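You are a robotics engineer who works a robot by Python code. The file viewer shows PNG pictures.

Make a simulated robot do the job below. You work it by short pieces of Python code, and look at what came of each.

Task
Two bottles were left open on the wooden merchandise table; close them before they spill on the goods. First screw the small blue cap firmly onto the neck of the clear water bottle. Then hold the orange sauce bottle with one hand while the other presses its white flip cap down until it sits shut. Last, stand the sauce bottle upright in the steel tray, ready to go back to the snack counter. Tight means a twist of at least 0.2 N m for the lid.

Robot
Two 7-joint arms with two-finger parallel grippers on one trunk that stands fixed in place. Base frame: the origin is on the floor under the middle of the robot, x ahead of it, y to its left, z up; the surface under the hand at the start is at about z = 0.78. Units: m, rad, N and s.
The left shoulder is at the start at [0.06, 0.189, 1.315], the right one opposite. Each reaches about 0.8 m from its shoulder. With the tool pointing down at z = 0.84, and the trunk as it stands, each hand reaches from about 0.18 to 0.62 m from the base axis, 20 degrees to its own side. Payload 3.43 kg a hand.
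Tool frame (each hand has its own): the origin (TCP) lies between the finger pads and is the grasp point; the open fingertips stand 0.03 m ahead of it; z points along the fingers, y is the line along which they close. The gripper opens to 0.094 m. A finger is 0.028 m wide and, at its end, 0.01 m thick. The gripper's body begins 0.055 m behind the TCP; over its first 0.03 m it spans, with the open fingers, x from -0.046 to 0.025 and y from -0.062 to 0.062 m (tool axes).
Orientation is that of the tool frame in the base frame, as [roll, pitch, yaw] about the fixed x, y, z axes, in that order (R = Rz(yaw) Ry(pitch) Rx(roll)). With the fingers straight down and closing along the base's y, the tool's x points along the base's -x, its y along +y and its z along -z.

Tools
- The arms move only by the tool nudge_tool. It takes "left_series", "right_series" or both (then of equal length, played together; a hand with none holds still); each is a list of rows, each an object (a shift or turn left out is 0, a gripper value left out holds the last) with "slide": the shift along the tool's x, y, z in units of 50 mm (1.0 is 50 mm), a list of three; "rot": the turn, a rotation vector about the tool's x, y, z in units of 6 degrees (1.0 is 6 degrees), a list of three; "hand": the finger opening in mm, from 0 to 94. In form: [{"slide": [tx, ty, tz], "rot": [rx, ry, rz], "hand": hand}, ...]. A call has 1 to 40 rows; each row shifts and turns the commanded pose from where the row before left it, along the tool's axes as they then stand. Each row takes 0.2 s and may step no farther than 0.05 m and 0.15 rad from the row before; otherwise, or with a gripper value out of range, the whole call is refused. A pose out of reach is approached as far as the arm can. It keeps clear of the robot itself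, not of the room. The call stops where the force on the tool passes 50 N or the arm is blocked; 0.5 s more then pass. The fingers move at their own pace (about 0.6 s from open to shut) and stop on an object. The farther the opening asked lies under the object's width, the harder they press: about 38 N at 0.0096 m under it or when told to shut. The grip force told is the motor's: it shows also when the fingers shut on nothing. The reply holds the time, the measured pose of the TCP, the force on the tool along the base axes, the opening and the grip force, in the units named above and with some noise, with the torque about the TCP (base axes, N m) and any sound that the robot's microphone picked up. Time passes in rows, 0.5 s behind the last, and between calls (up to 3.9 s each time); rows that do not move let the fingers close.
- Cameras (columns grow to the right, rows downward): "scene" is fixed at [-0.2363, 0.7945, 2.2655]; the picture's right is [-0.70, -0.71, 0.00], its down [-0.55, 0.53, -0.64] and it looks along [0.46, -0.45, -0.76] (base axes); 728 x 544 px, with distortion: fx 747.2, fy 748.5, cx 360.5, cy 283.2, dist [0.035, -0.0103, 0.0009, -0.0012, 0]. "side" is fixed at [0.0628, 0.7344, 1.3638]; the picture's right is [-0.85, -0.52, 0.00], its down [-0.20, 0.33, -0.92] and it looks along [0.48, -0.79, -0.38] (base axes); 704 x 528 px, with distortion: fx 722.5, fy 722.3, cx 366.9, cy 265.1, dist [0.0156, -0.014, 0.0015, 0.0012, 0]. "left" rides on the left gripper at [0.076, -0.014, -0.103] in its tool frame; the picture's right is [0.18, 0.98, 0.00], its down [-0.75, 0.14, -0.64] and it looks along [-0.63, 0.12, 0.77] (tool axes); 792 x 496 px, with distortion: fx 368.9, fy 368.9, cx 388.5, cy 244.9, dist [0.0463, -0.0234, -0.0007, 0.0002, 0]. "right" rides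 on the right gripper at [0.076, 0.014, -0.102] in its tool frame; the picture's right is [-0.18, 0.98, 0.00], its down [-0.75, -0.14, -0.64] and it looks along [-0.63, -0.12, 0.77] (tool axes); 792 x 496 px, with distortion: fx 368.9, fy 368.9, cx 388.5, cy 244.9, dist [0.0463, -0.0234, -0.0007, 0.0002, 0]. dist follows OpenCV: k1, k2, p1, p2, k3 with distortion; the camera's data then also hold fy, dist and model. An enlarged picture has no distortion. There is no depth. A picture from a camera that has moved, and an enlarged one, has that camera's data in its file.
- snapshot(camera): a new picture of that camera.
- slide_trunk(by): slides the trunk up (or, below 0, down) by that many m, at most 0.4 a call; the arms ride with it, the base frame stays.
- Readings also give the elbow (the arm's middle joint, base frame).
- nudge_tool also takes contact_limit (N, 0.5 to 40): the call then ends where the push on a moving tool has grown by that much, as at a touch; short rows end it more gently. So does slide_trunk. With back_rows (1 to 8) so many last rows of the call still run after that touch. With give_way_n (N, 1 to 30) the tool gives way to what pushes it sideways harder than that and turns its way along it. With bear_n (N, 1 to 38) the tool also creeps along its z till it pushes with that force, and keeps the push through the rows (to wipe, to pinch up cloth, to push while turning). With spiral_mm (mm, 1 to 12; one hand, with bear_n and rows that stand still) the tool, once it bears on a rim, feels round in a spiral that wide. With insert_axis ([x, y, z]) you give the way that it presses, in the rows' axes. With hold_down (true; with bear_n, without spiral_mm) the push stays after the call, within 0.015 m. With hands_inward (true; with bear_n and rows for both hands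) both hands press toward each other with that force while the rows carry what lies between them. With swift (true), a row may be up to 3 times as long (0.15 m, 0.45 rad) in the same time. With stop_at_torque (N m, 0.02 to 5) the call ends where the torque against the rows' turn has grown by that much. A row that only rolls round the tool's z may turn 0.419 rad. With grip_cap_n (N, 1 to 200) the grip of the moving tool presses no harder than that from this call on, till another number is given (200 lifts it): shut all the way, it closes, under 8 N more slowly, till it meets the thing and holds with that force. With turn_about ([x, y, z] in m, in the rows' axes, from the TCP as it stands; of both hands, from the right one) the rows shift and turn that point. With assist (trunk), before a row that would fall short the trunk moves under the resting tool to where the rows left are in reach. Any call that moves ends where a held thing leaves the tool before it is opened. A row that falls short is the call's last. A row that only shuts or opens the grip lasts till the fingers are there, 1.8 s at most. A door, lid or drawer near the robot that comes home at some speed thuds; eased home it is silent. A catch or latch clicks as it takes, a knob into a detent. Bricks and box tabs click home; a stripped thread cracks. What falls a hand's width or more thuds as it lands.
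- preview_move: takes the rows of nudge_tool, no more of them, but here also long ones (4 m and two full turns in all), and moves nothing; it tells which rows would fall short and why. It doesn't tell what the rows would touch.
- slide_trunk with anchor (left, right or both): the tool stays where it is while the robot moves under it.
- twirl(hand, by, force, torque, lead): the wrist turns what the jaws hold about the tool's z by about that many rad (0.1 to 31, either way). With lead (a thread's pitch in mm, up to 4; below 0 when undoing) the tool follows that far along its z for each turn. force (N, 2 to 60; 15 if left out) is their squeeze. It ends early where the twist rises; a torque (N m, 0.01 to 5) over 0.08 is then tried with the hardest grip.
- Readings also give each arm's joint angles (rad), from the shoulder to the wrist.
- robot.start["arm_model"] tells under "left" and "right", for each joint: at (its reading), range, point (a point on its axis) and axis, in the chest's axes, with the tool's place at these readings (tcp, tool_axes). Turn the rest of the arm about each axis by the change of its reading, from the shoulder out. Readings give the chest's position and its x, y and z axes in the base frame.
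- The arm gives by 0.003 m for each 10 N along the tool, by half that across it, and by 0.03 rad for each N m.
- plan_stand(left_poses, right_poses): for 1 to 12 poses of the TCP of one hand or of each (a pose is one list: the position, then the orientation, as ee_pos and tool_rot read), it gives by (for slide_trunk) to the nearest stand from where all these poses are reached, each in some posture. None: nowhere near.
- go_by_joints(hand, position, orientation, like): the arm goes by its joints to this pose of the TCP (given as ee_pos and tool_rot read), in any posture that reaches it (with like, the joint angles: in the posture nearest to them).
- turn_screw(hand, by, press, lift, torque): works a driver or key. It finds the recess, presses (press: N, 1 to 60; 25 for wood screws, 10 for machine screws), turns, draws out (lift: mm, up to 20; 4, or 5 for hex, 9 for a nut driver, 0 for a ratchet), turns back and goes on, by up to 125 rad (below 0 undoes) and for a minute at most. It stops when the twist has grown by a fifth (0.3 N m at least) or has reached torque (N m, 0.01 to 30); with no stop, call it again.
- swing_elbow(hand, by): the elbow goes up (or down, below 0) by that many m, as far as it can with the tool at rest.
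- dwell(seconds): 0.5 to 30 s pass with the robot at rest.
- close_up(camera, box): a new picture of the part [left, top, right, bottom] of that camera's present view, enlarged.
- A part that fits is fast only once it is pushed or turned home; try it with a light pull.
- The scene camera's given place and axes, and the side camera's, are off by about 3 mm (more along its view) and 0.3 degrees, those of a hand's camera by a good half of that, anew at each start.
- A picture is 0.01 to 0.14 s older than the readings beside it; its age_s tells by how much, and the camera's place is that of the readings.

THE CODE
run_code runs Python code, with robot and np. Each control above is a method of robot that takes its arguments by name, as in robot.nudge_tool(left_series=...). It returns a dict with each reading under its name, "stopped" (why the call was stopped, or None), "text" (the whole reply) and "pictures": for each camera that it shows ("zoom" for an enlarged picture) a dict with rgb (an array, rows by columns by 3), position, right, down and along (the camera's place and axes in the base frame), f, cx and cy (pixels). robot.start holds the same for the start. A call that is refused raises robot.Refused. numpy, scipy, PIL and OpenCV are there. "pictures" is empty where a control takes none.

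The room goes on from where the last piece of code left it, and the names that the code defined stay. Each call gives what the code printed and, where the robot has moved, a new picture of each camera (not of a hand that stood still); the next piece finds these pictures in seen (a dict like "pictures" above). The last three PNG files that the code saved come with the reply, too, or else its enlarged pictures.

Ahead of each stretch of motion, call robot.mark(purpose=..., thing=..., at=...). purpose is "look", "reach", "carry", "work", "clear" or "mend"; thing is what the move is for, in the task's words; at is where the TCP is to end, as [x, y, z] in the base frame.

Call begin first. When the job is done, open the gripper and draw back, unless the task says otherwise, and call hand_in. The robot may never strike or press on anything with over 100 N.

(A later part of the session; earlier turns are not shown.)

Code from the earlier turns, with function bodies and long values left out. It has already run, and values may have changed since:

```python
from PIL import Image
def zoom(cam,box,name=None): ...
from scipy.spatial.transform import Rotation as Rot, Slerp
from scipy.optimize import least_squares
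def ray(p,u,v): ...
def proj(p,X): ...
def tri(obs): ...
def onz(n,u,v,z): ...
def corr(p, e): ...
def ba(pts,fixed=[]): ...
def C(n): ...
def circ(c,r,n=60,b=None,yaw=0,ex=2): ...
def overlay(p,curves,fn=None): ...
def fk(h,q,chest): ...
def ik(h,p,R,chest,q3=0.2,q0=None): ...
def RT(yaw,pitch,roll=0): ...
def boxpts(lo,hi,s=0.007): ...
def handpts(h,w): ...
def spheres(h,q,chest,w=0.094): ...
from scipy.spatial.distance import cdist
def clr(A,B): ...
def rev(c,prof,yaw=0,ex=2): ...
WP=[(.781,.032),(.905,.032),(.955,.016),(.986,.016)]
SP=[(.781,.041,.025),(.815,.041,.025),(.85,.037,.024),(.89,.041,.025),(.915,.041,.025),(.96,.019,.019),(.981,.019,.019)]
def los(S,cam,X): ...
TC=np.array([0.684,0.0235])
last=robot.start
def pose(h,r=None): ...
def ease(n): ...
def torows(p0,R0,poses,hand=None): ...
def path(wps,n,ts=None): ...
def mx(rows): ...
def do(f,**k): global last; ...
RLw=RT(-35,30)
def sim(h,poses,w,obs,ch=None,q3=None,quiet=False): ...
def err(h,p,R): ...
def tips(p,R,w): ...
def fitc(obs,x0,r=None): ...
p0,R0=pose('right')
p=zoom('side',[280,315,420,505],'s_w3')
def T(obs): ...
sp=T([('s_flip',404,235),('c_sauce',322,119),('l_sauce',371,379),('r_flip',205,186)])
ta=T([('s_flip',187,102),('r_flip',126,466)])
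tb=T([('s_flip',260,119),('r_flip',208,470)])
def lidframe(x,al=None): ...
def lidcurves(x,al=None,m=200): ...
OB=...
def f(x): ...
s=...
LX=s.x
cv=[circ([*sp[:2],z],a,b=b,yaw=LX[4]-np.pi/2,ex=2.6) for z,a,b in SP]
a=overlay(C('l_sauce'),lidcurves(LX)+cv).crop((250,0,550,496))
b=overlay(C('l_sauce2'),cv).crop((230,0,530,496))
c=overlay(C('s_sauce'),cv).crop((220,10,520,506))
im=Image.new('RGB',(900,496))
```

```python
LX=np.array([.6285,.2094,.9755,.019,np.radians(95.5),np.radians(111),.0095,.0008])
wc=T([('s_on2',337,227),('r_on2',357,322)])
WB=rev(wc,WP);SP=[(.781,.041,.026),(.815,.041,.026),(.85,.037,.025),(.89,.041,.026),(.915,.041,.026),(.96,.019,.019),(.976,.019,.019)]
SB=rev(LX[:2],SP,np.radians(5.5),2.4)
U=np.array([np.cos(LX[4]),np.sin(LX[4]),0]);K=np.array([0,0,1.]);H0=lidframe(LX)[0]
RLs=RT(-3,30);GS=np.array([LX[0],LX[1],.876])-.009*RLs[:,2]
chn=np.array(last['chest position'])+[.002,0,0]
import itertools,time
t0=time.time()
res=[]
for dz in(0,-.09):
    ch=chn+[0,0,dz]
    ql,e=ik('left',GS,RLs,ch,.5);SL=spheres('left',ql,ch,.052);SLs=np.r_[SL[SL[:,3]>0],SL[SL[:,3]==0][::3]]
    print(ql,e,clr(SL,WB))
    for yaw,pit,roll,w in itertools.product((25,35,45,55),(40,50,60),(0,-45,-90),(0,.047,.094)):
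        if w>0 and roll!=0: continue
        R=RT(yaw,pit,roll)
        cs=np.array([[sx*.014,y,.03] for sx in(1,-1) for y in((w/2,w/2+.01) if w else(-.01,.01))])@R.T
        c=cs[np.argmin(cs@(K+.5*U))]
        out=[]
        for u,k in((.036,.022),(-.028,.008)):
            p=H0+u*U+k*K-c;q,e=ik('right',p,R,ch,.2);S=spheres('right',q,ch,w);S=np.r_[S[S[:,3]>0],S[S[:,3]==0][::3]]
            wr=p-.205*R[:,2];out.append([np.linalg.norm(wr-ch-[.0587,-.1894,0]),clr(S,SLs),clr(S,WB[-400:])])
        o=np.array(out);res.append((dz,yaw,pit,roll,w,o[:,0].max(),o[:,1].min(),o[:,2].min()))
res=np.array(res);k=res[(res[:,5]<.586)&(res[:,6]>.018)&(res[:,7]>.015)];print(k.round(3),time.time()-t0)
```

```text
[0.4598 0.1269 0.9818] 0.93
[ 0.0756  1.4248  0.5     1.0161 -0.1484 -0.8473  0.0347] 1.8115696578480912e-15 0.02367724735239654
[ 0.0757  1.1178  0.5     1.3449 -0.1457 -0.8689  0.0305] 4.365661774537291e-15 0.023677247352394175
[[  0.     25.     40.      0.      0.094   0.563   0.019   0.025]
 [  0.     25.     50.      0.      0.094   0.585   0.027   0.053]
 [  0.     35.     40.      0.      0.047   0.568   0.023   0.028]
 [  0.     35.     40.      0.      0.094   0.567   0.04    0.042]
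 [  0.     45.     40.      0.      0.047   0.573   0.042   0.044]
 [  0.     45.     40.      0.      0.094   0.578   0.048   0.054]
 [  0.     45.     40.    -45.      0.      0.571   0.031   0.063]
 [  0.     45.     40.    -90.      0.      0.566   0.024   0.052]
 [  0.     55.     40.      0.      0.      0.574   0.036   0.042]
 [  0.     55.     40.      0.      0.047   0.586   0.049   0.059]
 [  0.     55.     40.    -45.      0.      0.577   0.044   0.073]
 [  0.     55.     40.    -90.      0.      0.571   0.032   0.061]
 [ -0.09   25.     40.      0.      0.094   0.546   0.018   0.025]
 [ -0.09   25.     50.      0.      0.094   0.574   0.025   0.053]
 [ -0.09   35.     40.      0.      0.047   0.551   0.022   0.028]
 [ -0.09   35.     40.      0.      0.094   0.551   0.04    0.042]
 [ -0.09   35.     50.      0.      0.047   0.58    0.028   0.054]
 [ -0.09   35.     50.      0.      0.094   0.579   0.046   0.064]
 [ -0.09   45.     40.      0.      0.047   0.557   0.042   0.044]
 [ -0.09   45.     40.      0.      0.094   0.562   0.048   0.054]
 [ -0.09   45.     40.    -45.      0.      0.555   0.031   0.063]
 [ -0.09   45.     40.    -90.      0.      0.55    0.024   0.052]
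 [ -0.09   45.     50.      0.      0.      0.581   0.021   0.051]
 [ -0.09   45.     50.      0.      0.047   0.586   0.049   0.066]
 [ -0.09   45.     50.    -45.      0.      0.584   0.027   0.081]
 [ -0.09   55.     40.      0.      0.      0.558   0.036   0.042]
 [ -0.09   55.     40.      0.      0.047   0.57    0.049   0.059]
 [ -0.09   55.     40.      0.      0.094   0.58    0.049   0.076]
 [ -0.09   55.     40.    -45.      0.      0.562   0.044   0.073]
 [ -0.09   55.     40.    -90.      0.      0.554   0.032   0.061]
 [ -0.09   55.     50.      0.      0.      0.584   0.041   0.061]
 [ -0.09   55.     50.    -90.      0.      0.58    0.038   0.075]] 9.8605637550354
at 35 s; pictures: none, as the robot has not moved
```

```python
pl,Rl=pose('left')
BK=pl-.072*RLw[:,2]+[0,.004,0]
RLs=RT(-1,30);GS=np.array([LX[0],LX[1],.876])-.009*RLs[:,2]
preS=np.array([.565,.219,.910]);RpS=RT(-9,30)
PL=path([(BK,RT(-32,30)),(np.array([.412,.228,.915]),RT(-22,30)),(np.array([.485,.243,.93]),RT(-14,30)),(preS,RpS)],12)
sim('left',PL+path([(preS,RpS),(GS,RLs)],6),.094,[WB,SB],q3=.5);
```

```text
0 [0.396 0.179 0.896] [ 0.42  1.38  0.5   1.75 -0.81 -1.36 -0.41] 0.0 [0.028, 0.133]
1 [0.398 0.192 0.9  ] [ 0.45  1.37  0.5   1.76 -0.82 -1.36 -0.41] 0.0 [0.025, 0.134]
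2 [0.402 0.209 0.906] [ 0.5   1.34  0.5   1.78 -0.81 -1.35 -0.39] 0.0 [0.024, 0.135]
3 [0.409 0.225 0.913] [ 0.52  1.32  0.5   1.78 -0.78 -1.35 -0.37] 0.0 [0.022, 0.136]
4 [0.423 0.233 0.92 ] [ 0.49  1.28  0.5   1.78 -0.72 -1.35 -0.32] 0.0 [0.02, 0.129]
5 [0.451 0.24  0.926] [ 0.43  1.24  0.5   1.75 -0.64 -1.32 -0.24] 0.0 [0.02, 0.11]
6 [0.482 0.243 0.93 ] [ 0.37  1.22  0.5   1.68 -0.56 -1.26 -0.16] 0.0 [0.026, 0.088]
7 [0.507 0.241 0.928] [ 0.32  1.22  0.5   1.61 -0.49 -1.21 -0.1 ] 0.0 [0.03, 0.062]
8 [0.53  0.235 0.923] [ 0.26  1.23  0.5   1.53 -0.42 -1.15 -0.06] 0.0 [0.031, 0.04]
9 [0.548 0.227 0.917] [ 0.21  1.25  0.5   1.45 -0.37 -1.11 -0.03] 0.0 [0.026, 0.026]
10 [0.561 0.221 0.912] [ 0.18  1.27  0.5   1.39 -0.34 -1.07 -0.01] 0.0 [0.022, 0.022]
11 [0.565 0.219 0.91 ] [ 0.17  1.28  0.5   1.37 -0.33 -1.06 -0.  ] 0.0 [0.021, 0.022]
12 [0.569 0.218 0.908] [ 0.16  1.29  0.5   1.35 -0.31 -1.04  0.  ] 0.0 [0.02, 0.021]
13 [0.579 0.217 0.902] [ 0.14  1.31  0.5   1.29 -0.27 -1.01  0.01] 0.0 [0.018, 0.018]
14 [0.593 0.214 0.895] [ 0.11  1.35  0.5   1.21 -0.21 -0.96  0.02] 0.0 [0.016, 0.018]
15 [0.606 0.212 0.888] [ 0.09  1.38  0.5   1.12 -0.15 -0.91  0.02] 0.0 [0.021, 0.019]
16 [0.617 0.21  0.883] [ 0.07  1.41  0.5   1.05 -0.11 -0.87  0.02] 0.0 [0.02, 0.013]
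17 [0.621 0.21  0.88 ] [ 0.06  1.42  0.5   1.02 -0.09 -0.85  0.02] 0.0 [0.018, 0.008]
at 35 s; pictures: none, as the robot has not moved
```

```python
pl,Rl=pose('left');pr,Rr=pose('right')
PLa=[(pl,Rl)]*3+path([(pl,Rl),(BK,RT(-32,30))],6)
UP=np.array([.485,.125,1.062])
PRa=path([(pr,Rr),(pr+[.001,0,.028],Rr),(UP,RT(70,82))],9)
robot.mark(purpose='clear',thing='clear water bottle',at=[float(x) for x in BK])
r=do(robot.nudge_tool,left_series=torows(pl,Rl,PLa,94),right_series=torows(pr,Rr,PRa,np.linspace(50,70,9)))
err('left',*PLa[-1]);err('right',*PRa[-1])
p=zoom('side',[280,315,420,505],'s_w4')
p=zoom('side',[320,320,370,358],'s_on4')
im=Image.fromarray((255*(p['rgb']/255.)**.55).astype(np.uint8));im.save('s_on4.png')
```

```text
clock: 36.6
left_ee_pos: [0.3973, 0.1744, 0.8946]
left_tool_rot: [3.138, 1.045, 2.584]
left_contact_force: [-0.1, -0.5, 0.6]
left_ft_torque: [0.0, -0.01, -0.03]
left_gripper_width: 0.0938
left_finger_force: 0.1
left_joint angles: [0.4, 0.956, 1.309, 1.114, -0.86, -1.196, -0.213]
left_elbow: [0.2693, 0.2795, 1.2686]
right_ee_pos: [0.4845, 0.1249, 1.0623]
right_tool_rot: [3.14, 0.139, -1.916]
right_contact_force: [0.2, -0.4, 0.3]
right_ft_torque: [-0.02, 0.02, -0.01]
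right_gripper_width: 0.0705
right_finger_force: 0.0
right_joint angles: [-0.604, 0.932, 0.216, 1.208, 0.133, 0.675, -0.719]
right_elbow: [0.2928, -0.0259, 1.431]
left joints allow a turn about the tool's z of: [2.793, -3.316]
right joints allow a turn about the tool's z of: [3.665, -2.269]
trunk travel left (down, up): [-0.877, 0.113]
chest position: [0.0012, 0.0019, 1.3048]
chest axes: [[1.0, 0.0, -0.0017], [0.0, 1.0, -0.0012], [0.0017, 0.0012, 1.0]]
left err mm [0.9773 0.5353 0.1   ] deg [0.1541 0.0522 0.2304]
right err mm [-0.5 -0.1  0.3] deg [-0.003   0.0972  0.234 ]
at 37 s; pictures: scene, right, left, side, s_w4.png, s_on4.png
```

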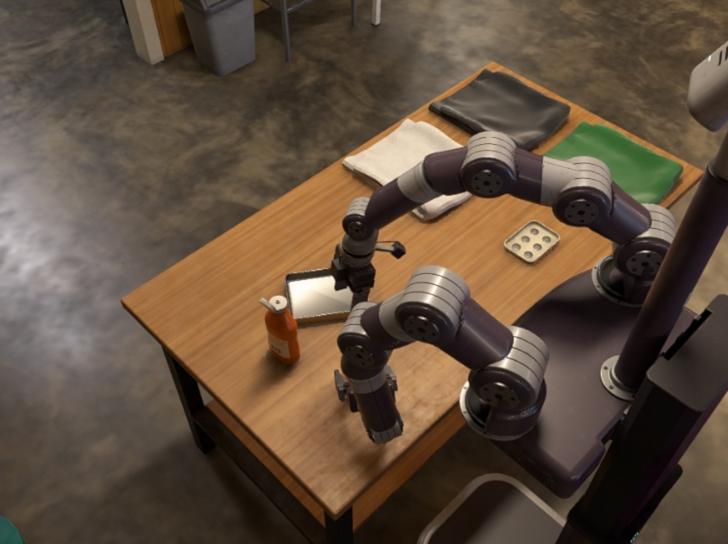

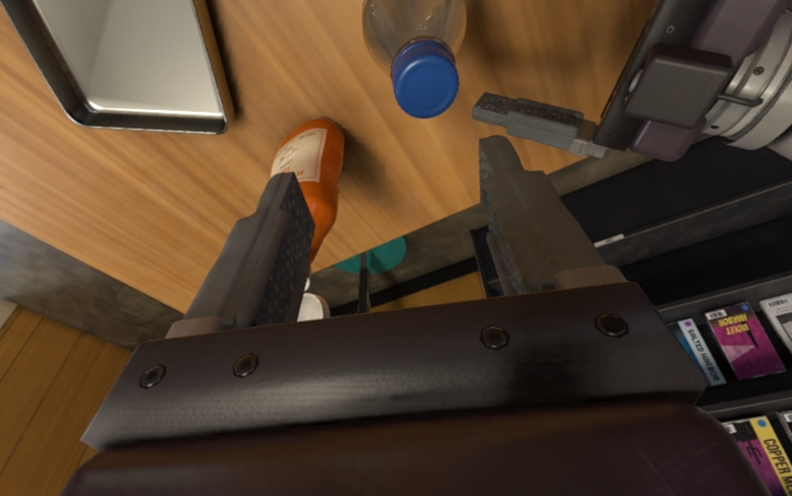

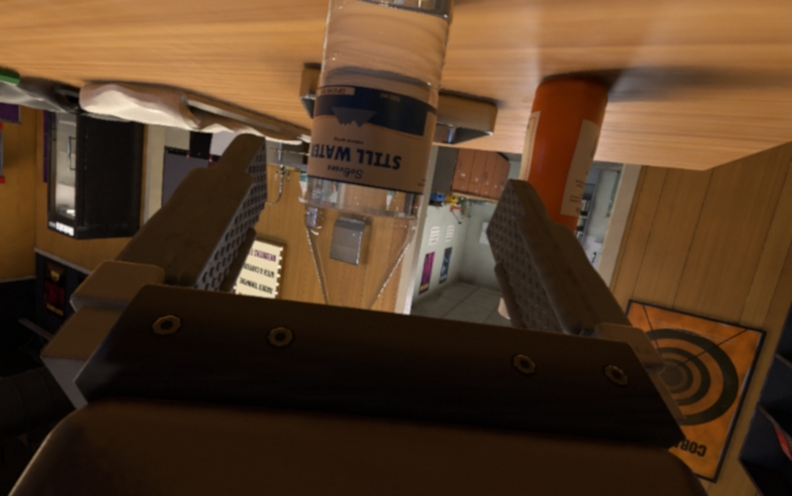

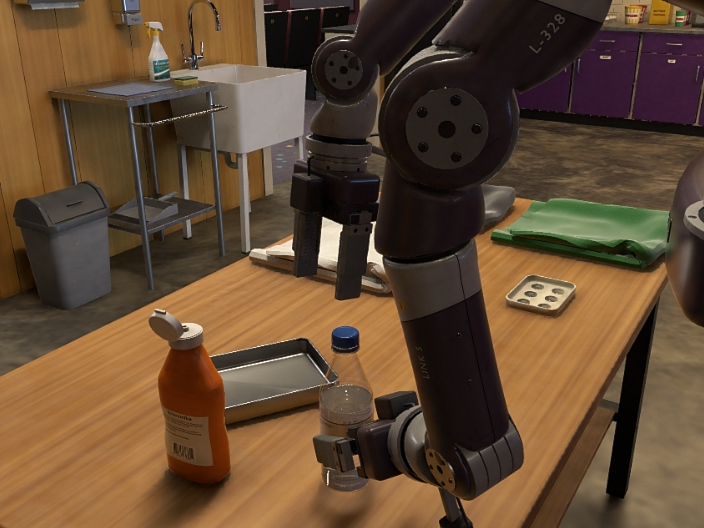

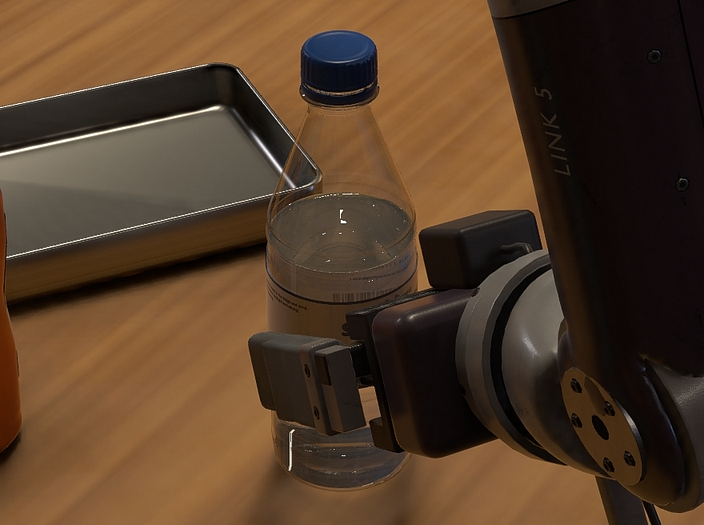

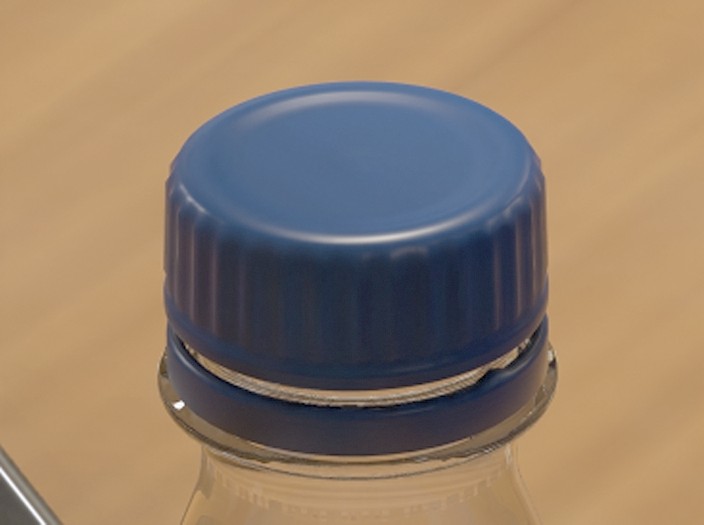

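```python
WO=.07;RF=RT(44,46)
CF=np.array([.014,WO/2,.03])   # pushing corner of the far finger, tool axes
def lidhit(X,LX,al):
    H,e,n,v=lidframe(LX,al);D=X-H;a,b,c=D@e,D@n,D@v;rc,t,g=LX[3],LX[6],LX[7]
    k=(((a-rc-g)**2+c**2<rc**2)&(b>-.003)&(b<t))|((a>.036)&(a<.0465)&(np.abs(c)<.007)&(b>-.003)&(b<.003))
    return k
def sweep(LX,R,uk,verbose=True):
    U=np.array([np.cos(LX[4]),np.sin(LX[4]),0]);H=lidframe(LX)[0]
    F=boxpts([-.014,WO/2,-.05],[.014,WO/2+.01,.03],.0007);al=LX[5];out=[]
    for u,k in uk:
        p=H+u*U+k*K-R@CF;X=F@R.T+p;c=None
        while al>0:
            h=lidhit(X,LX,al)
            if not h.any():break
            c=h;al-=np.radians(.25)
        out.append((p,R))
        if verbose:
            if c is None: print(round(u,4),round(k,4),'free',round(np.degrees(al)))
            else:
                _,e,n,v=lidframe(LX,al);D=X[c].mean(0)-H
                print(round(u,4),round(k,4),'al',round(np.degrees(al)),'on finger',(F[c].mean(0)*1000).round(),'on lid',(np.array([D@e,D@n,D@v])*1000).round())
    return out
def arc(al,s=.029,t=.0095): 
    a=np.radians(al);return (-s*np.cos(a)+t*np.sin(a),s*np.sin(a)+t*np.cos(a))
UK=[(.042,.018),(.035,.022),(.028,.026),(.020,.029),(.012,.031),(.004,.0315)]+[arc(a) for a in(63,50,38,27,17,9,4,0)]
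SW=sweep(LX,RF,UK)
def L6(p,R): return [float(x) for x in np.r_[p,Rot.from_matrix(R).as_euler('xyz')]]
RLt=RT(-50,30);GT=np.array([TC[0]-.005,TC[1]+.005,.876])-.009*RLt[:,2]
print(robot.plan_stand(left_poses=[L6(GS,RLs),L6(GT,RLt)],right_poses=[L6(*SW[0]),L6(SW[0][0]+[0,0,.04],RF),L6(*SW[-1])])['text'])
for dz in(0,-.09):
    ch=chn+[0,0,dz];ql,e=ik('left',GS,RLs,ch,.5);SL=spheres('left',ql,ch,.052)
    print(dz,np.linalg.norm(GT-.205*RLt[:,2]-ch-[.0587,.1882,0]),np.linalg.norm(SW[0][0]-.205*RF[:,2]-ch-[.0587,-.1894,0]))
    sim('right',SW[::3]+SW[-1:],WO,[SL,WB],ch=ch,q3=.2)
```

```text
0.042 0.018 free 111
0.035 0.022 free 111
0.028 0.026 free 111
0.02 0.029 al 100 on finger [14. 35. 21.] on lid [38. 10.  5.]
0.012 0.031 al 87 on finger [14. 35. 20.] on lid [38. 10.  5.]
0.004 0.0315 al 75 on finger [14. 35. 20.] on lid [38. 10.  6.]
-0.0047 0.0302 al 62 on finger [14. 35. 21.] on lid [37. 10.  5.]
-0.0114 0.0283 al 50 on finger [14. 35. 30.] on lid [29. 10. -0.]
-0.017 0.0253 al 38 on finger [14. 35. 30.] on lid [29. 10.  0.]
-0.0215 0.0216 al 27 on finger [14. 35. 30.] on lid [29. 10.  0.]
-0.025 0.0176 al 17 on finger [14. 35. 30.] on lid [29. 10.  0.]
-0.0272 0.0139 al 9 on finger [14. 35. 30.] on lid [29. 10. -0.]
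-0.0283 0.0115 al 4 on finger [14. 35. 30.] on lid [29. 10.  0.]
-0.029 0.0095 al 0 on finger [14. 40. 30.] on lid [25. 10.  3.]
by: None
0 0.5928870594032319 0.5911948995496549
0 [0.639 0.238 1.025] [-0.6   1.67  0.04  0.22  0.25  0.47 -0.35] 0.0 [0.05, 0.06]
1 [0.641 0.216 1.036] [-0.57  1.42  0.2   0.47  0.45  0.32 -0.57] 0.0 [0.062, 0.067]
2 [0.644 0.192 1.037] [-0.53  1.34  0.2   0.65  0.69  0.26 -0.85] 0.0 [0.062, 0.071]
3 [0.645 0.175 1.028] [-0.5   1.33  0.2   0.71  0.88  0.24 -1.06] 0.0 [0.056, 0.069]
4 [0.646 0.168 1.018] [-0.49  1.35  0.2   0.71  0.96  0.23 -1.15] 0.0 [0.05, 0.065]
5 [0.646 0.168 1.016] [-0.49  1.35  0.2   0.71  0.97  0.23 -1.16] 0.0 [0.049, 0.064]
-0.09 0.5492641124339105 0.5777162122542591
0 [0.639 0.238 1.025] [-0.6   1.27  0.2   0.49  0.28  0.43 -0.37] 0.0 [0.048, 0.06]
1 [0.641 0.216 1.036] [-0.57  1.17  0.2   0.67  0.39  0.37 -0.51] 0.0 [0.06, 0.067]
2 [0.644 0.192 1.037] [-0.53  1.11  0.2   0.79  0.54  0.32 -0.69] 0.0 [0.062, 0.071]
3 [0.645 0.175 1.028] [-0.5   1.1   0.2   0.86  0.67  0.3  -0.85] 0.0 [0.056, 0.069]
4 [0.646 0.168 1.018] [-0.49  1.11  0.2   0.88  0.75  0.28 -0.94] 0.0 [0.05, 0.065]
5 [0.646 0.168 1.016] [-0.49  1.11  0.2   0.88  0.77  0.28 -0.95] 0.0 [0.049, 0.064]
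at 37 s; pictures: scene, side
```

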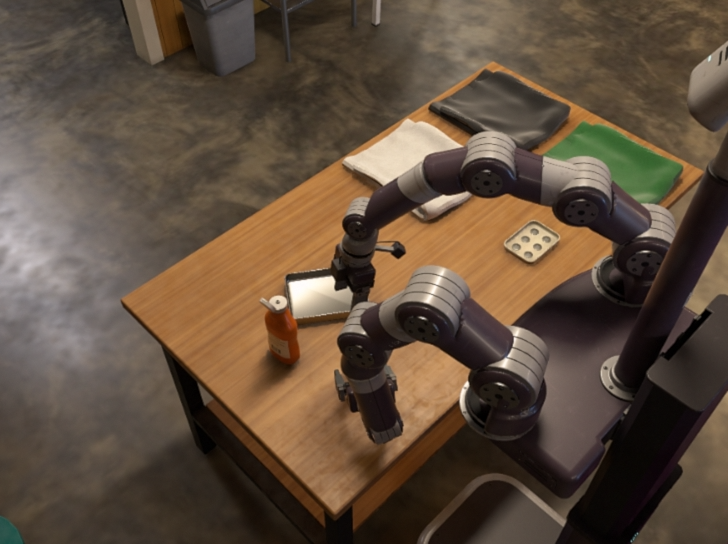

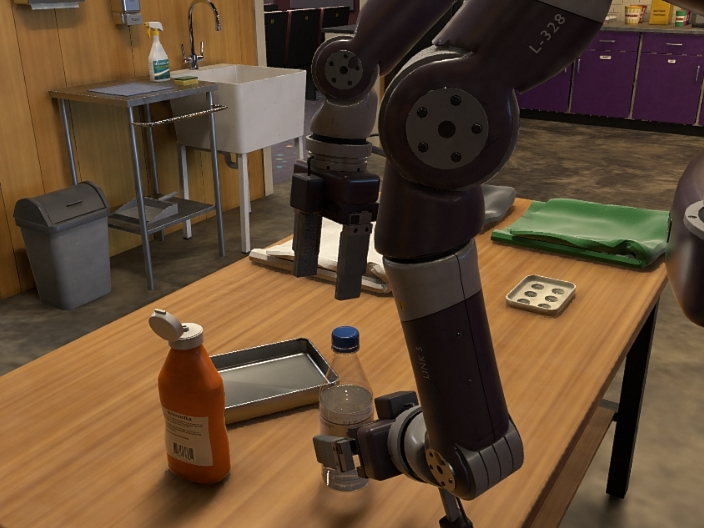

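```python
print('GS',robot.plan_stand(left_poses=[L6(GS,RLs)])['text'])
for ty in(-45,-50,-55):
    R=RT(ty,30);print('GT',ty,robot.plan_stand(left_poses=[L6(np.array([TC[0]-.005,TC[1]+.005,.876])-.009*R[:,2],R)])['text'])
for yaw,pit in((44,46),(44,42),(48,40),(40,42),(48,36)):
    R=RT(yaw,pit);ps=[H0+u*U+k*K-R@CF for u,k in((.033,.023),(-.029,.007))]
    print(yaw,pit,np.linalg.norm((ps[0]-.205*R[:,2]-chn-[.0587,-.1894,0])[:2]).round(3),[robot.plan_stand(right_poses=[L6(p,R)])['text'] for p in ps])
```

```text
GS by: -0.1
GT -45 by: -0.3
GT -50 by: -0.3
GT -55 by: -0.3
44 46 0.572 ['by: None', 'by: -0.1']
44 42 0.56 ['by: -0.1', 'by: -0.1']
48 40 0.559 ['by: -0.1', 'by: -0.1']
40 42 0.556 ['by: -0.1', 'by: -0.1']
48 36 0.549 ['by: -0.1', 'by: -0.1']
at 37 s; pictures: scene, side
```

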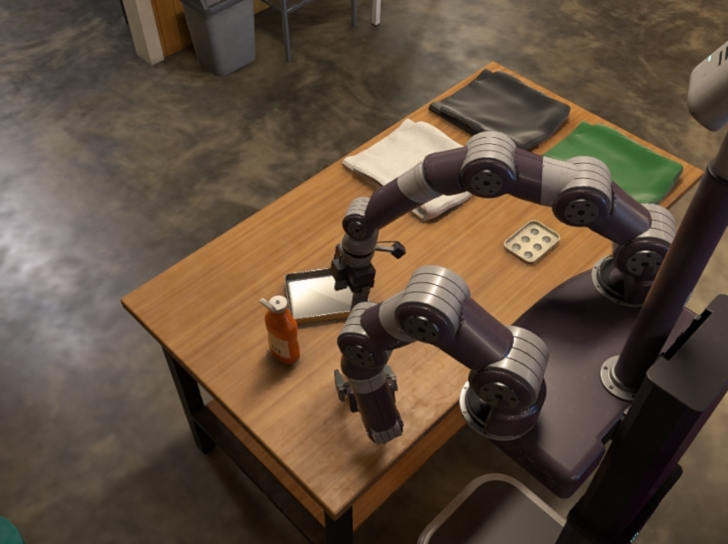

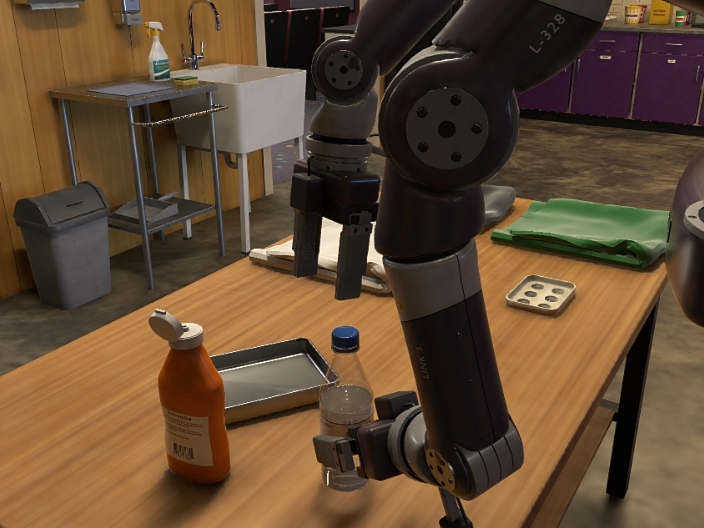

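```python
RF=RT(45,41)
robot.mark(purpose='reach',thing='orange sauce bottle',at=[float(x) for x in GS])
r=do(robot.slide_trunk,by=-0.12,anchor='both')
pl,Rl=pose('left');pr,Rr=pose('right')
PL=path([(pl,Rl),(np.array([.412,.228,.915]),RT(-22,30)),(np.array([.485,.243,.93]),RT(-14,30)),(preS,RpS),(GS,RLs)],18)
HV=H0+.028*U+.026*K-RF@CF-.06*RF[:,2]
print(HV)
PR=path([(pr,Rr),(np.array([.55,.135,1.075]),RT(54,58)),(HV,RF)],12);PR+=[PR[-1]]*6
SLs,_=sim('left',PL,.094,[WB,SB],q3=.8)
sim('right',PR,.07,[SLs,WB,SB],q3=.2)
rl=torows(pl,Rl,PL,[94]*15+[88,82,76]);rr=torows(pr,Rr,PR);print(mx(rl),mx(rr))
print(robot.preview_move(left_series=rl,right_series=rr)['text'])
```

```text
clock: 42.7
left_ee_pos: [0.3967, 0.176, 0.8952]
left_tool_rot: [3.136, 1.048, 2.582]
left_contact_force: [0.2, 0.4, -0.8]
left_ft_torque: [0.01, -0.01, -0.03]
left_gripper_width: 0.0938
left_finger_force: 0.0
left_joint angles: [0.403, 0.67, 1.367, 1.323, -0.871, -1.183, -0.197]
left_elbow: [0.266, 0.2775, 1.2701]
right_ee_pos: [0.486, 0.1241, 1.0643]
right_tool_rot: [3.14, 0.139, -1.916]
right_contact_force: [-0.1, 0.2, -0.1]
right_ft_torque: [0.0, 0.0, 0.03]
right_gripper_width: 0.0705
right_finger_force: 0.0
right_joint angles: [-0.604, 0.77, 0.314, 1.145, 0.115, 0.801, -0.696]
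right_elbow: [0.2799, -0.0388, 1.4063]
right hand out of reach, approached as far as the arm can: row 1
trunk travel left (down, up): [-0.82, 0.17]
chest position: [0.0018, 0.0021, 1.2476]
chest axes: [[1.0, 0.0, -0.0017], [0.0, 1.0, -0.0012], [0.0017, 0.0012, 1.0]]
[0.6071 0.1907 1.0711]
0 [0.397 0.179 0.896] [ 0.42  1.02  0.8   1.75 -0.82 -1.32 -0.36] 0.0 [0.028, 0.133]
1 [0.397 0.187 0.899] [ 0.44  1.01  0.8   1.76 -0.83 -1.32 -0.36] 0.0 [0.026, 0.134]
2 [0.399 0.198 0.903] [ 0.47  0.99  0.8   1.77 -0.83 -1.31 -0.35] 0.0 [0.024, 0.135]
3 [0.403 0.212 0.907] [ 0.5   0.97  0.8   1.77 -0.82 -1.31 -0.34] 0.0 [0.024, 0.136]
4 [0.408 0.224 0.913] [ 0.52  0.95  0.8   1.78 -0.8  -1.3  -0.31] 0.0 [0.022, 0.136]
5 [0.418 0.231 0.918] [ 0.5   0.92  0.8   1.78 -0.75 -1.3  -0.28] 0.0 [0.021, 0.133]
6 [0.437 0.237 0.923] [ 0.46  0.89  0.8   1.75 -0.69 -1.27 -0.22] 0.0 [0.019, 0.12]
7 [0.463 0.242 0.928] [ 0.41  0.86  0.8   1.7  -0.62 -1.22 -0.15] 0.0 [0.023, 0.102]
8 [0.488 0.243 0.93 ] [ 0.36  0.85  0.8   1.63 -0.56 -1.17 -0.09] 0.0 [0.027, 0.081]
9 [0.512 0.238 0.927] [ 0.3   0.87  0.8   1.56 -0.49 -1.12 -0.04] 0.0 [0.029, 0.057]
10 [0.536 0.229 0.92 ] [ 0.24  0.89  0.8   1.46 -0.43 -1.06 -0.01] 0.0 [0.026, 0.037]
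11 [0.557 0.221 0.913] [ 0.19  0.93  0.8   1.37 -0.36 -1.    0.02] 0.0 [0.022, 0.025]
12 [0.576 0.217 0.906] [ 0.15  0.97  0.8   1.28 -0.31 -0.95  0.04] 0.0 [0.019, 0.02]
13 [0.591 0.214 0.898] [ 0.12  1.    0.8   1.19 -0.24 -0.9   0.04] 0.0 [0.017, 0.019]
14 [0.604 0.212 0.891] [ 0.09  1.04  0.8   1.11 -0.19 -0.86  0.04] 0.0 [0.02, 0.019]
15 [0.613 0.21  0.886] [ 0.07  1.07  0.8   1.05 -0.14 -0.83  0.04] 0.0 [0.022, 0.018]
16 [0.619 0.21  0.882] [ 0.06  1.09  0.8   1.01 -0.1  -0.8   0.03] 0.0 [0.019, 0.011]
17 [0.621 0.21  0.88 ] [ 0.06  1.1   0.8   0.99 -0.09 -0.8   0.03] 0.0 [0.018, 0.008]
0 [0.489 0.124 1.065] [-0.6   0.82  0.2   1.23  0.13  0.77 -0.71] 0.0 [0.117, 0.047, 0.121]
1 [0.496 0.124 1.067] [-0.58  0.81  0.2   1.26  0.17  0.71 -0.72] 0.0 [0.125, 0.049, 0.118]
2 [0.506 0.125 1.069] [-0.56  0.8   0.2   1.28  0.25  0.63 -0.75] 0.0 [0.135, 0.05, 0.114]
3 [0.519 0.127 1.072] [-0.54  0.79  0.2   1.31  0.35  0.54 -0.8 ] 0.0 [0.145, 0.054, 0.11]
4 [0.534 0.131 1.074] [-0.52  0.79  0.2   1.33  0.49  0.45 -0.89] 0.0 [0.152, 0.063, 0.105]
5 [0.549 0.135 1.075] [-0.51  0.81  0.2   1.34  0.69  0.36 -1.03] 0.0 [0.152, 0.076, 0.101]
6 [0.564 0.142 1.075] [-0.5   0.83  0.2   1.33  0.92  0.29 -1.22] 0.0 [0.146, 0.091, 0.096]
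7 [0.578 0.154 1.074] [-0.51  0.86  0.2   1.3   1.17  0.25 -1.43] 0.0 [0.135, 0.108, 0.086]
8 [0.59  0.167 1.074] [-0.52  0.9   0.2   1.26  1.4   0.21 -1.61] 0.0 [0.119, 0.097, 0.077]
9 [0.599 0.179 1.073] [-0.54  0.94  0.2   1.21  1.58  0.19 -1.76] 0.0 [0.105, 0.09, 0.071]
10 [0.605 0.188 1.072] [-0.55  0.97  0.2   1.17  1.69  0.18 -1.86] 0.0 [0.092, 0.085, 0.068]
11 [0.607 0.191 1.071] [-0.55  0.98  0.2   1.15  1.73  0.18 -1.89] 0.0 [0.082, 0.083, 0.067]
12 [0.607 0.191 1.071] [-0.55  0.98  0.2   1.15  1.73  0.18 -1.89] 0.0 [0.075, 0.083, 0.067]
13 [0.607 0.191 1.071] [-0.55  0.98  0.2   1.15  1.73  0.18 -1.89] 0.0 [0.073, 0.083, 0.067]
14 [0.607 0.191 1.071] [-0.55  0.98  0.2   1.15  1.73  0.18 -1.89] 0.0 [0.073, 0.083, 0.067]
15 [0.607 0.191 1.071] [-0.55  0.98  0.2   1.15  1.73  0.18 -1.89] 0.0 [0.071, 0.083, 0.067]
16 [0.607 0.191 1.071] [-0.55  0.98  0.2   1.15  1.73  0.18 -1.89] 0.0 [0.068, 0.083, 0.067]
17 [0.607 0.191 1.071] [-0.55  0.98  0.2   1.15  1.73  0.18 -1.89] 0.0 [0.067, 0.083, 0.067]
(np.float64(0.0267), np.float64(0.045)) (np.float64(0.0181), np.float64(0.112))
every row is in reach
at 43 s; pictures: scene, side
```

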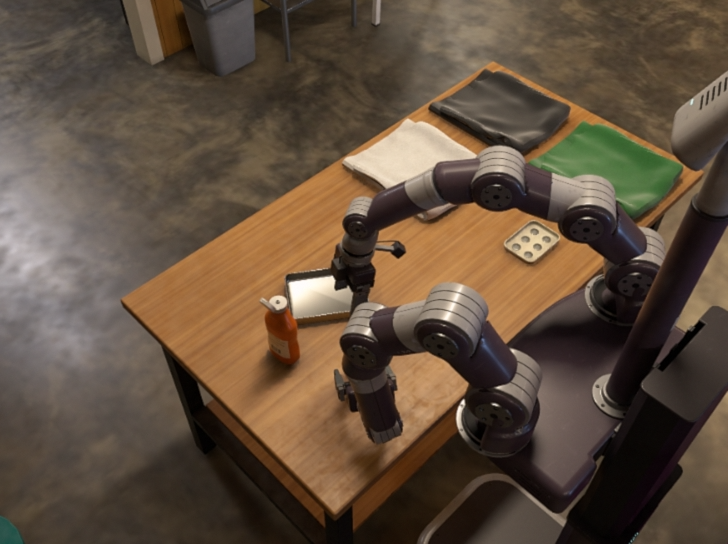

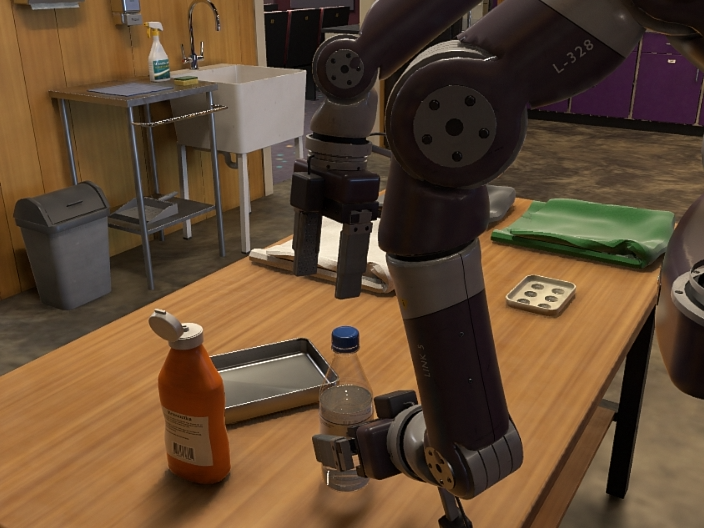

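```python
UK=[(.036,.022),(.028,.026),(.020,.029),(.012,.031),(.004,.0315)]+[arc(a) for a in(63,50,38,27,17,9,4,0)]
SW=sweep(LX,RF,UK)
PR2=PR+path([(HV,RF),SW[0]],5)+SW[1:]
PL2=PL+[PL[-1]]*(len(PR2)-len(PL))
print(robot.preview_move(left_series=torows(pl,Rl,PL2),right_series=torows(pr,Rr,PR2))['text'])
_,Q=sim('right',PR2,.07,[],q3=.2,quiet=True);print(Q[17:].round(2))
```

```text
0.036 0.022 free 111
0.028 0.026 free 111
0.02 0.029 al 99 on finger [14. 35. 20.] on lid [38. 10.  6.]
0.012 0.031 al 86 on finger [14. 35. 20.] on lid [37. 10.  6.]
0.004 0.0315 al 74 on finger [14. 35. 20.] on lid [37. 10.  6.]
-0.0047 0.0302 al 61 on finger [14. 35. 19.] on lid [37. 10.  6.]
-0.0114 0.0283 al 50 on finger [14. 35. 30.] on lid [29. 10. -0.]
-0.017 0.0253 al 38 on finger [14. 35. 30.] on lid [29. 10.  0.]
-0.0215 0.0216 al 27 on finger [14. 35. 30.] on lid [29. 10.  0.]
-0.025 0.0176 al 17 on finger [14. 35. 30.] on lid [29. 10.  0.]
-0.0272 0.0139 al 9 on finger [14. 35. 30.] on lid [29. 10. -0.]
-0.0283 0.0115 al 4 on finger [14. 35. 30.] on lid [29. 10.  0.]
-0.029 0.0095 al 0 on finger [14. 40. 30.] on lid [25. 10.  3.]
every row is in reach
[[-0.55  0.98  0.2   1.15  1.73  0.18 -1.89]
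 [-0.56  1.    0.2   1.12  1.66  0.17 -1.82]
 [-0.57  1.06  0.2   1.02  1.46  0.17 -1.61]
 [-0.57  1.15  0.2   0.88  1.16  0.17 -1.29]
 [-0.58  1.23  0.2   0.75  0.89  0.2  -1.01]
 [-0.58  1.26  0.2   0.68  0.77  0.22 -0.9 ]
 [-0.57  1.23  0.2   0.73  0.88  0.21 -1.01]
 [-0.56  1.21  0.2   0.78  0.97  0.21 -1.11]
 [-0.55  1.19  0.2   0.82  1.07  0.21 -1.22]
 [-0.53  1.17  0.2   0.85  1.17  0.21 -1.33]
 [-0.52  1.16  0.2   0.88  1.27  0.21 -1.44]
 [-0.51  1.15  0.2   0.91  1.34  0.21 -1.52]
 [-0.5   1.15  0.2   0.92  1.41  0.22 -1.6 ]
 [-0.49  1.15  0.2   0.93  1.47  0.22 -1.66]
 [-0.48  1.16  0.2   0.94  1.51  0.23 -1.71]
 [-0.48  1.17  0.2   0.94  1.54  0.23 -1.74]
 [-0.48  1.17  0.2   0.94  1.56  0.23 -1.76]
 [-0.48  1.17  0.2   0.94  1.57  0.23 -1.78]]
at 43 s; pictures: scene, side
```

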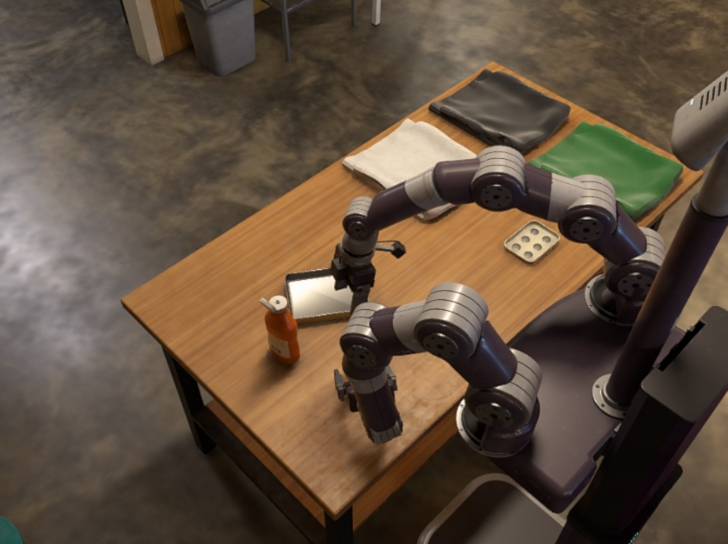

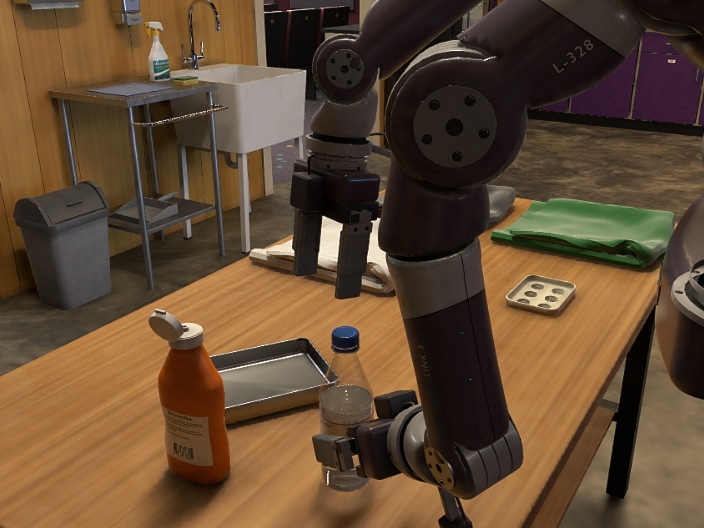

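```python
PR=path([(pr,Rr),(np.array([.55,.135,1.075]),RT(54,58)),(HV,RF)],16);PR+=[PR[-1]]*2
rr=torows(pr,Rr,PR)
SRs,_=sim('right',PR,.07,[],q3=.2,quiet=True);print(min(clr(a,b) for a,b in zip(SRs,SLs)))
robot.mark(purpose='reach',thing='orange sauce bottle',at=[float(x) for x in GS])
r=do(robot.nudge_tool,left_series=rl,right_series=rr)
err('left',GS,RLs);err('right',HV,RF)
```

```text
0.06709423660379327
clock: 47.5
left_ee_pos: [0.6215, 0.2085, 0.8803]
left_tool_rot: [-3.133, 1.049, 3.129]
left_contact_force: [0.7, 0.0, 0.0]
left_ft_torque: [-0.01, 0.0, -0.02]
left_gripper_width: 0.0752
left_finger_force: 0.0
left_joint angles: [0.059, 1.049, 0.934, 0.859, -0.103, -0.752, 0.038]
left_elbow: [0.3322, 0.2048, 1.2326]
right_ee_pos: [0.6053, 0.1912, 1.0704]
right_tool_rot: [-3.139, 0.852, -2.349]
right_contact_force: [-0.3, 0.2, 0.3]
right_ft_torque: [-0.01, 0.01, -0.02]
right_gripper_width: 0.0705
right_finger_force: 0.0
right_joint angles: [-0.555, 0.782, 0.691, 0.74, 1.112, 0.194, -1.262]
right_elbow: [0.2924, -0.046, 1.344]
left joints allow a turn about the tool's z of: [2.967, -2.967]
right joints allow a turn about the tool's z of: [5.061, -2.443]
trunk travel left (down, up): [-0.82, 0.17]
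chest position: [0.0026, 0.0007, 1.2487]
chest axes: [[1.0, 0.0, -0.0023], [0.0, 1.0, -0.0009], [0.0023, 0.0009, 1.0]]
left err mm [ 0.793 -1.036 -0.2  ] deg [-0.2473 -0.0996 -0.1481]
right err mm [-1.8325  0.5036 -0.7112] deg [-0.1994  0.0603  0.3003]
at 48 s; pictures: scene, right, left, side
```

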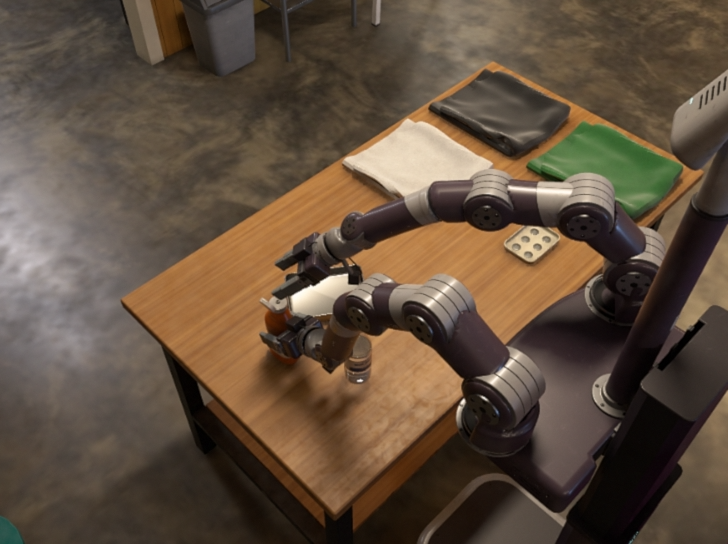

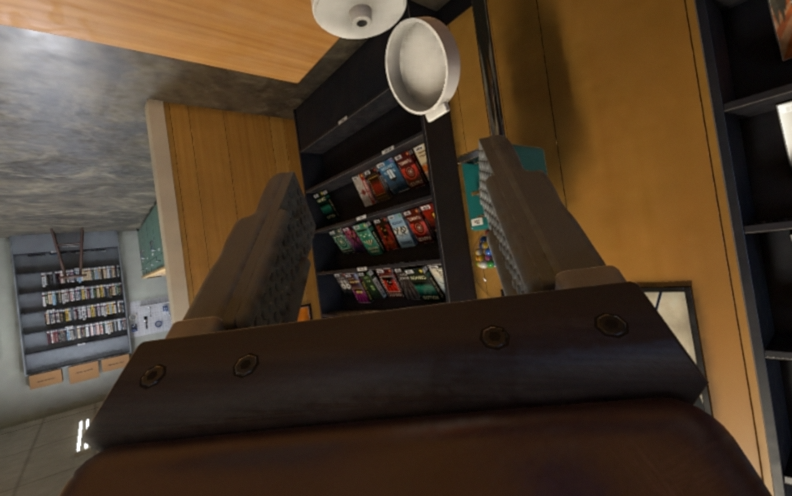

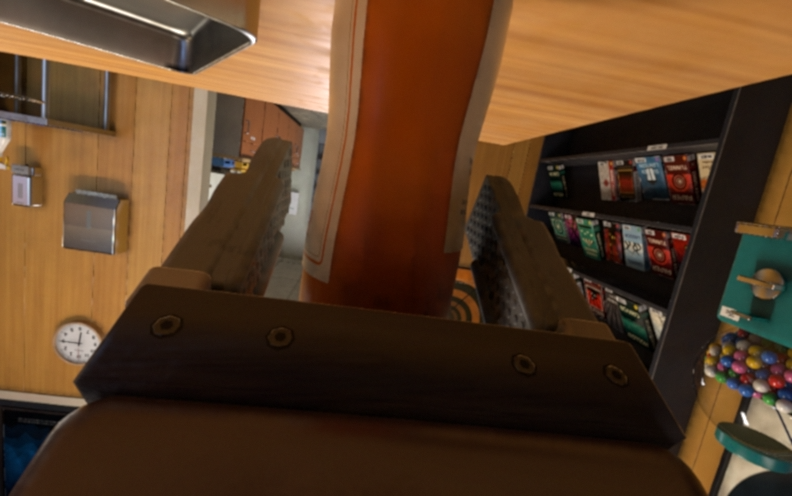

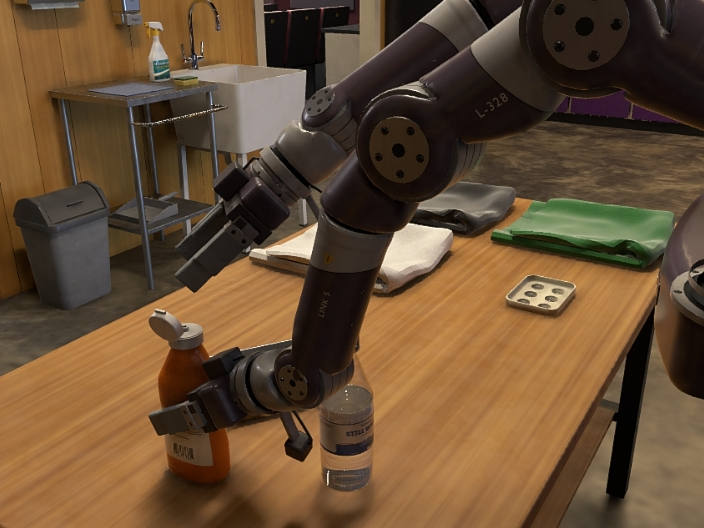

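```python
robot.mark(purpose='reach',thing='orange sauce bottle',at=[float(x) for x in GS])
r=do(robot.nudge_tool,left_series=[{'hand':0}],grip_cap_n=14)
p=zoom('side',[135,295,220,365],'s_flip2')
p=zoom('right',[290,0,500,131],'r_flip2')
overlay(C('s_flip2'),lidcurves(LX),'s_flip2.png');overlay(C('r_flip2'),lidcurves(LX),'r_flip2.png')
p=zoom('side',[120,290,330,500],'s_hold')
```

```text
clock: 49.8
left_ee_pos: [0.6217, 0.2073, 0.8804]
left_tool_rot: [-3.137, 1.047, 3.125]
left_contact_force: [-0.2, -0.7, 2.3]
left_mean force: [-0.3, -0.04, 0.2]
left_ft_torque: [-0.14, 0.05, 0.07]
left_gripper_width: 0.0553
left_finger_force: 11.3
left_joint angles: [0.058, 1.045, 0.934, 0.862, -0.099, -0.752, 0.033]
left_elbow: [0.3281, 0.2028, 1.2311]
right_ee_pos: [0.6053, 0.1912, 1.0703]
right_tool_rot: [-3.139, 0.852, -2.349]
right_contact_force: [-0.3, -0.9, -0.9]
right_mean force: [-0.19, 0.04, -0.05]
right_ft_torque: [-0.01, -0.03, 0.01]
right_gripper_width: 0.0705
right_finger_force: 0.1
right_joint angles: [-0.555, 0.784, 0.689, 0.74, 1.11, 0.195, -1.26]
right_elbow: [0.2924, -0.046, 1.344]
left joints allow a turn about the tool's z of: [2.967, -2.967]
trunk travel left (down, up): [-0.82, 0.17]
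chest position: [0.0024, 0.0007, 1.2487]
chest axes: [[1.0, 0.0, -0.0022], [0.0, 1.0, -0.0009], [0.0022, 0.0009, 1.0]]
at 50 s; pictures: scene, left, side, s_flip2.png, r_flip2.png, s_hold.png
```

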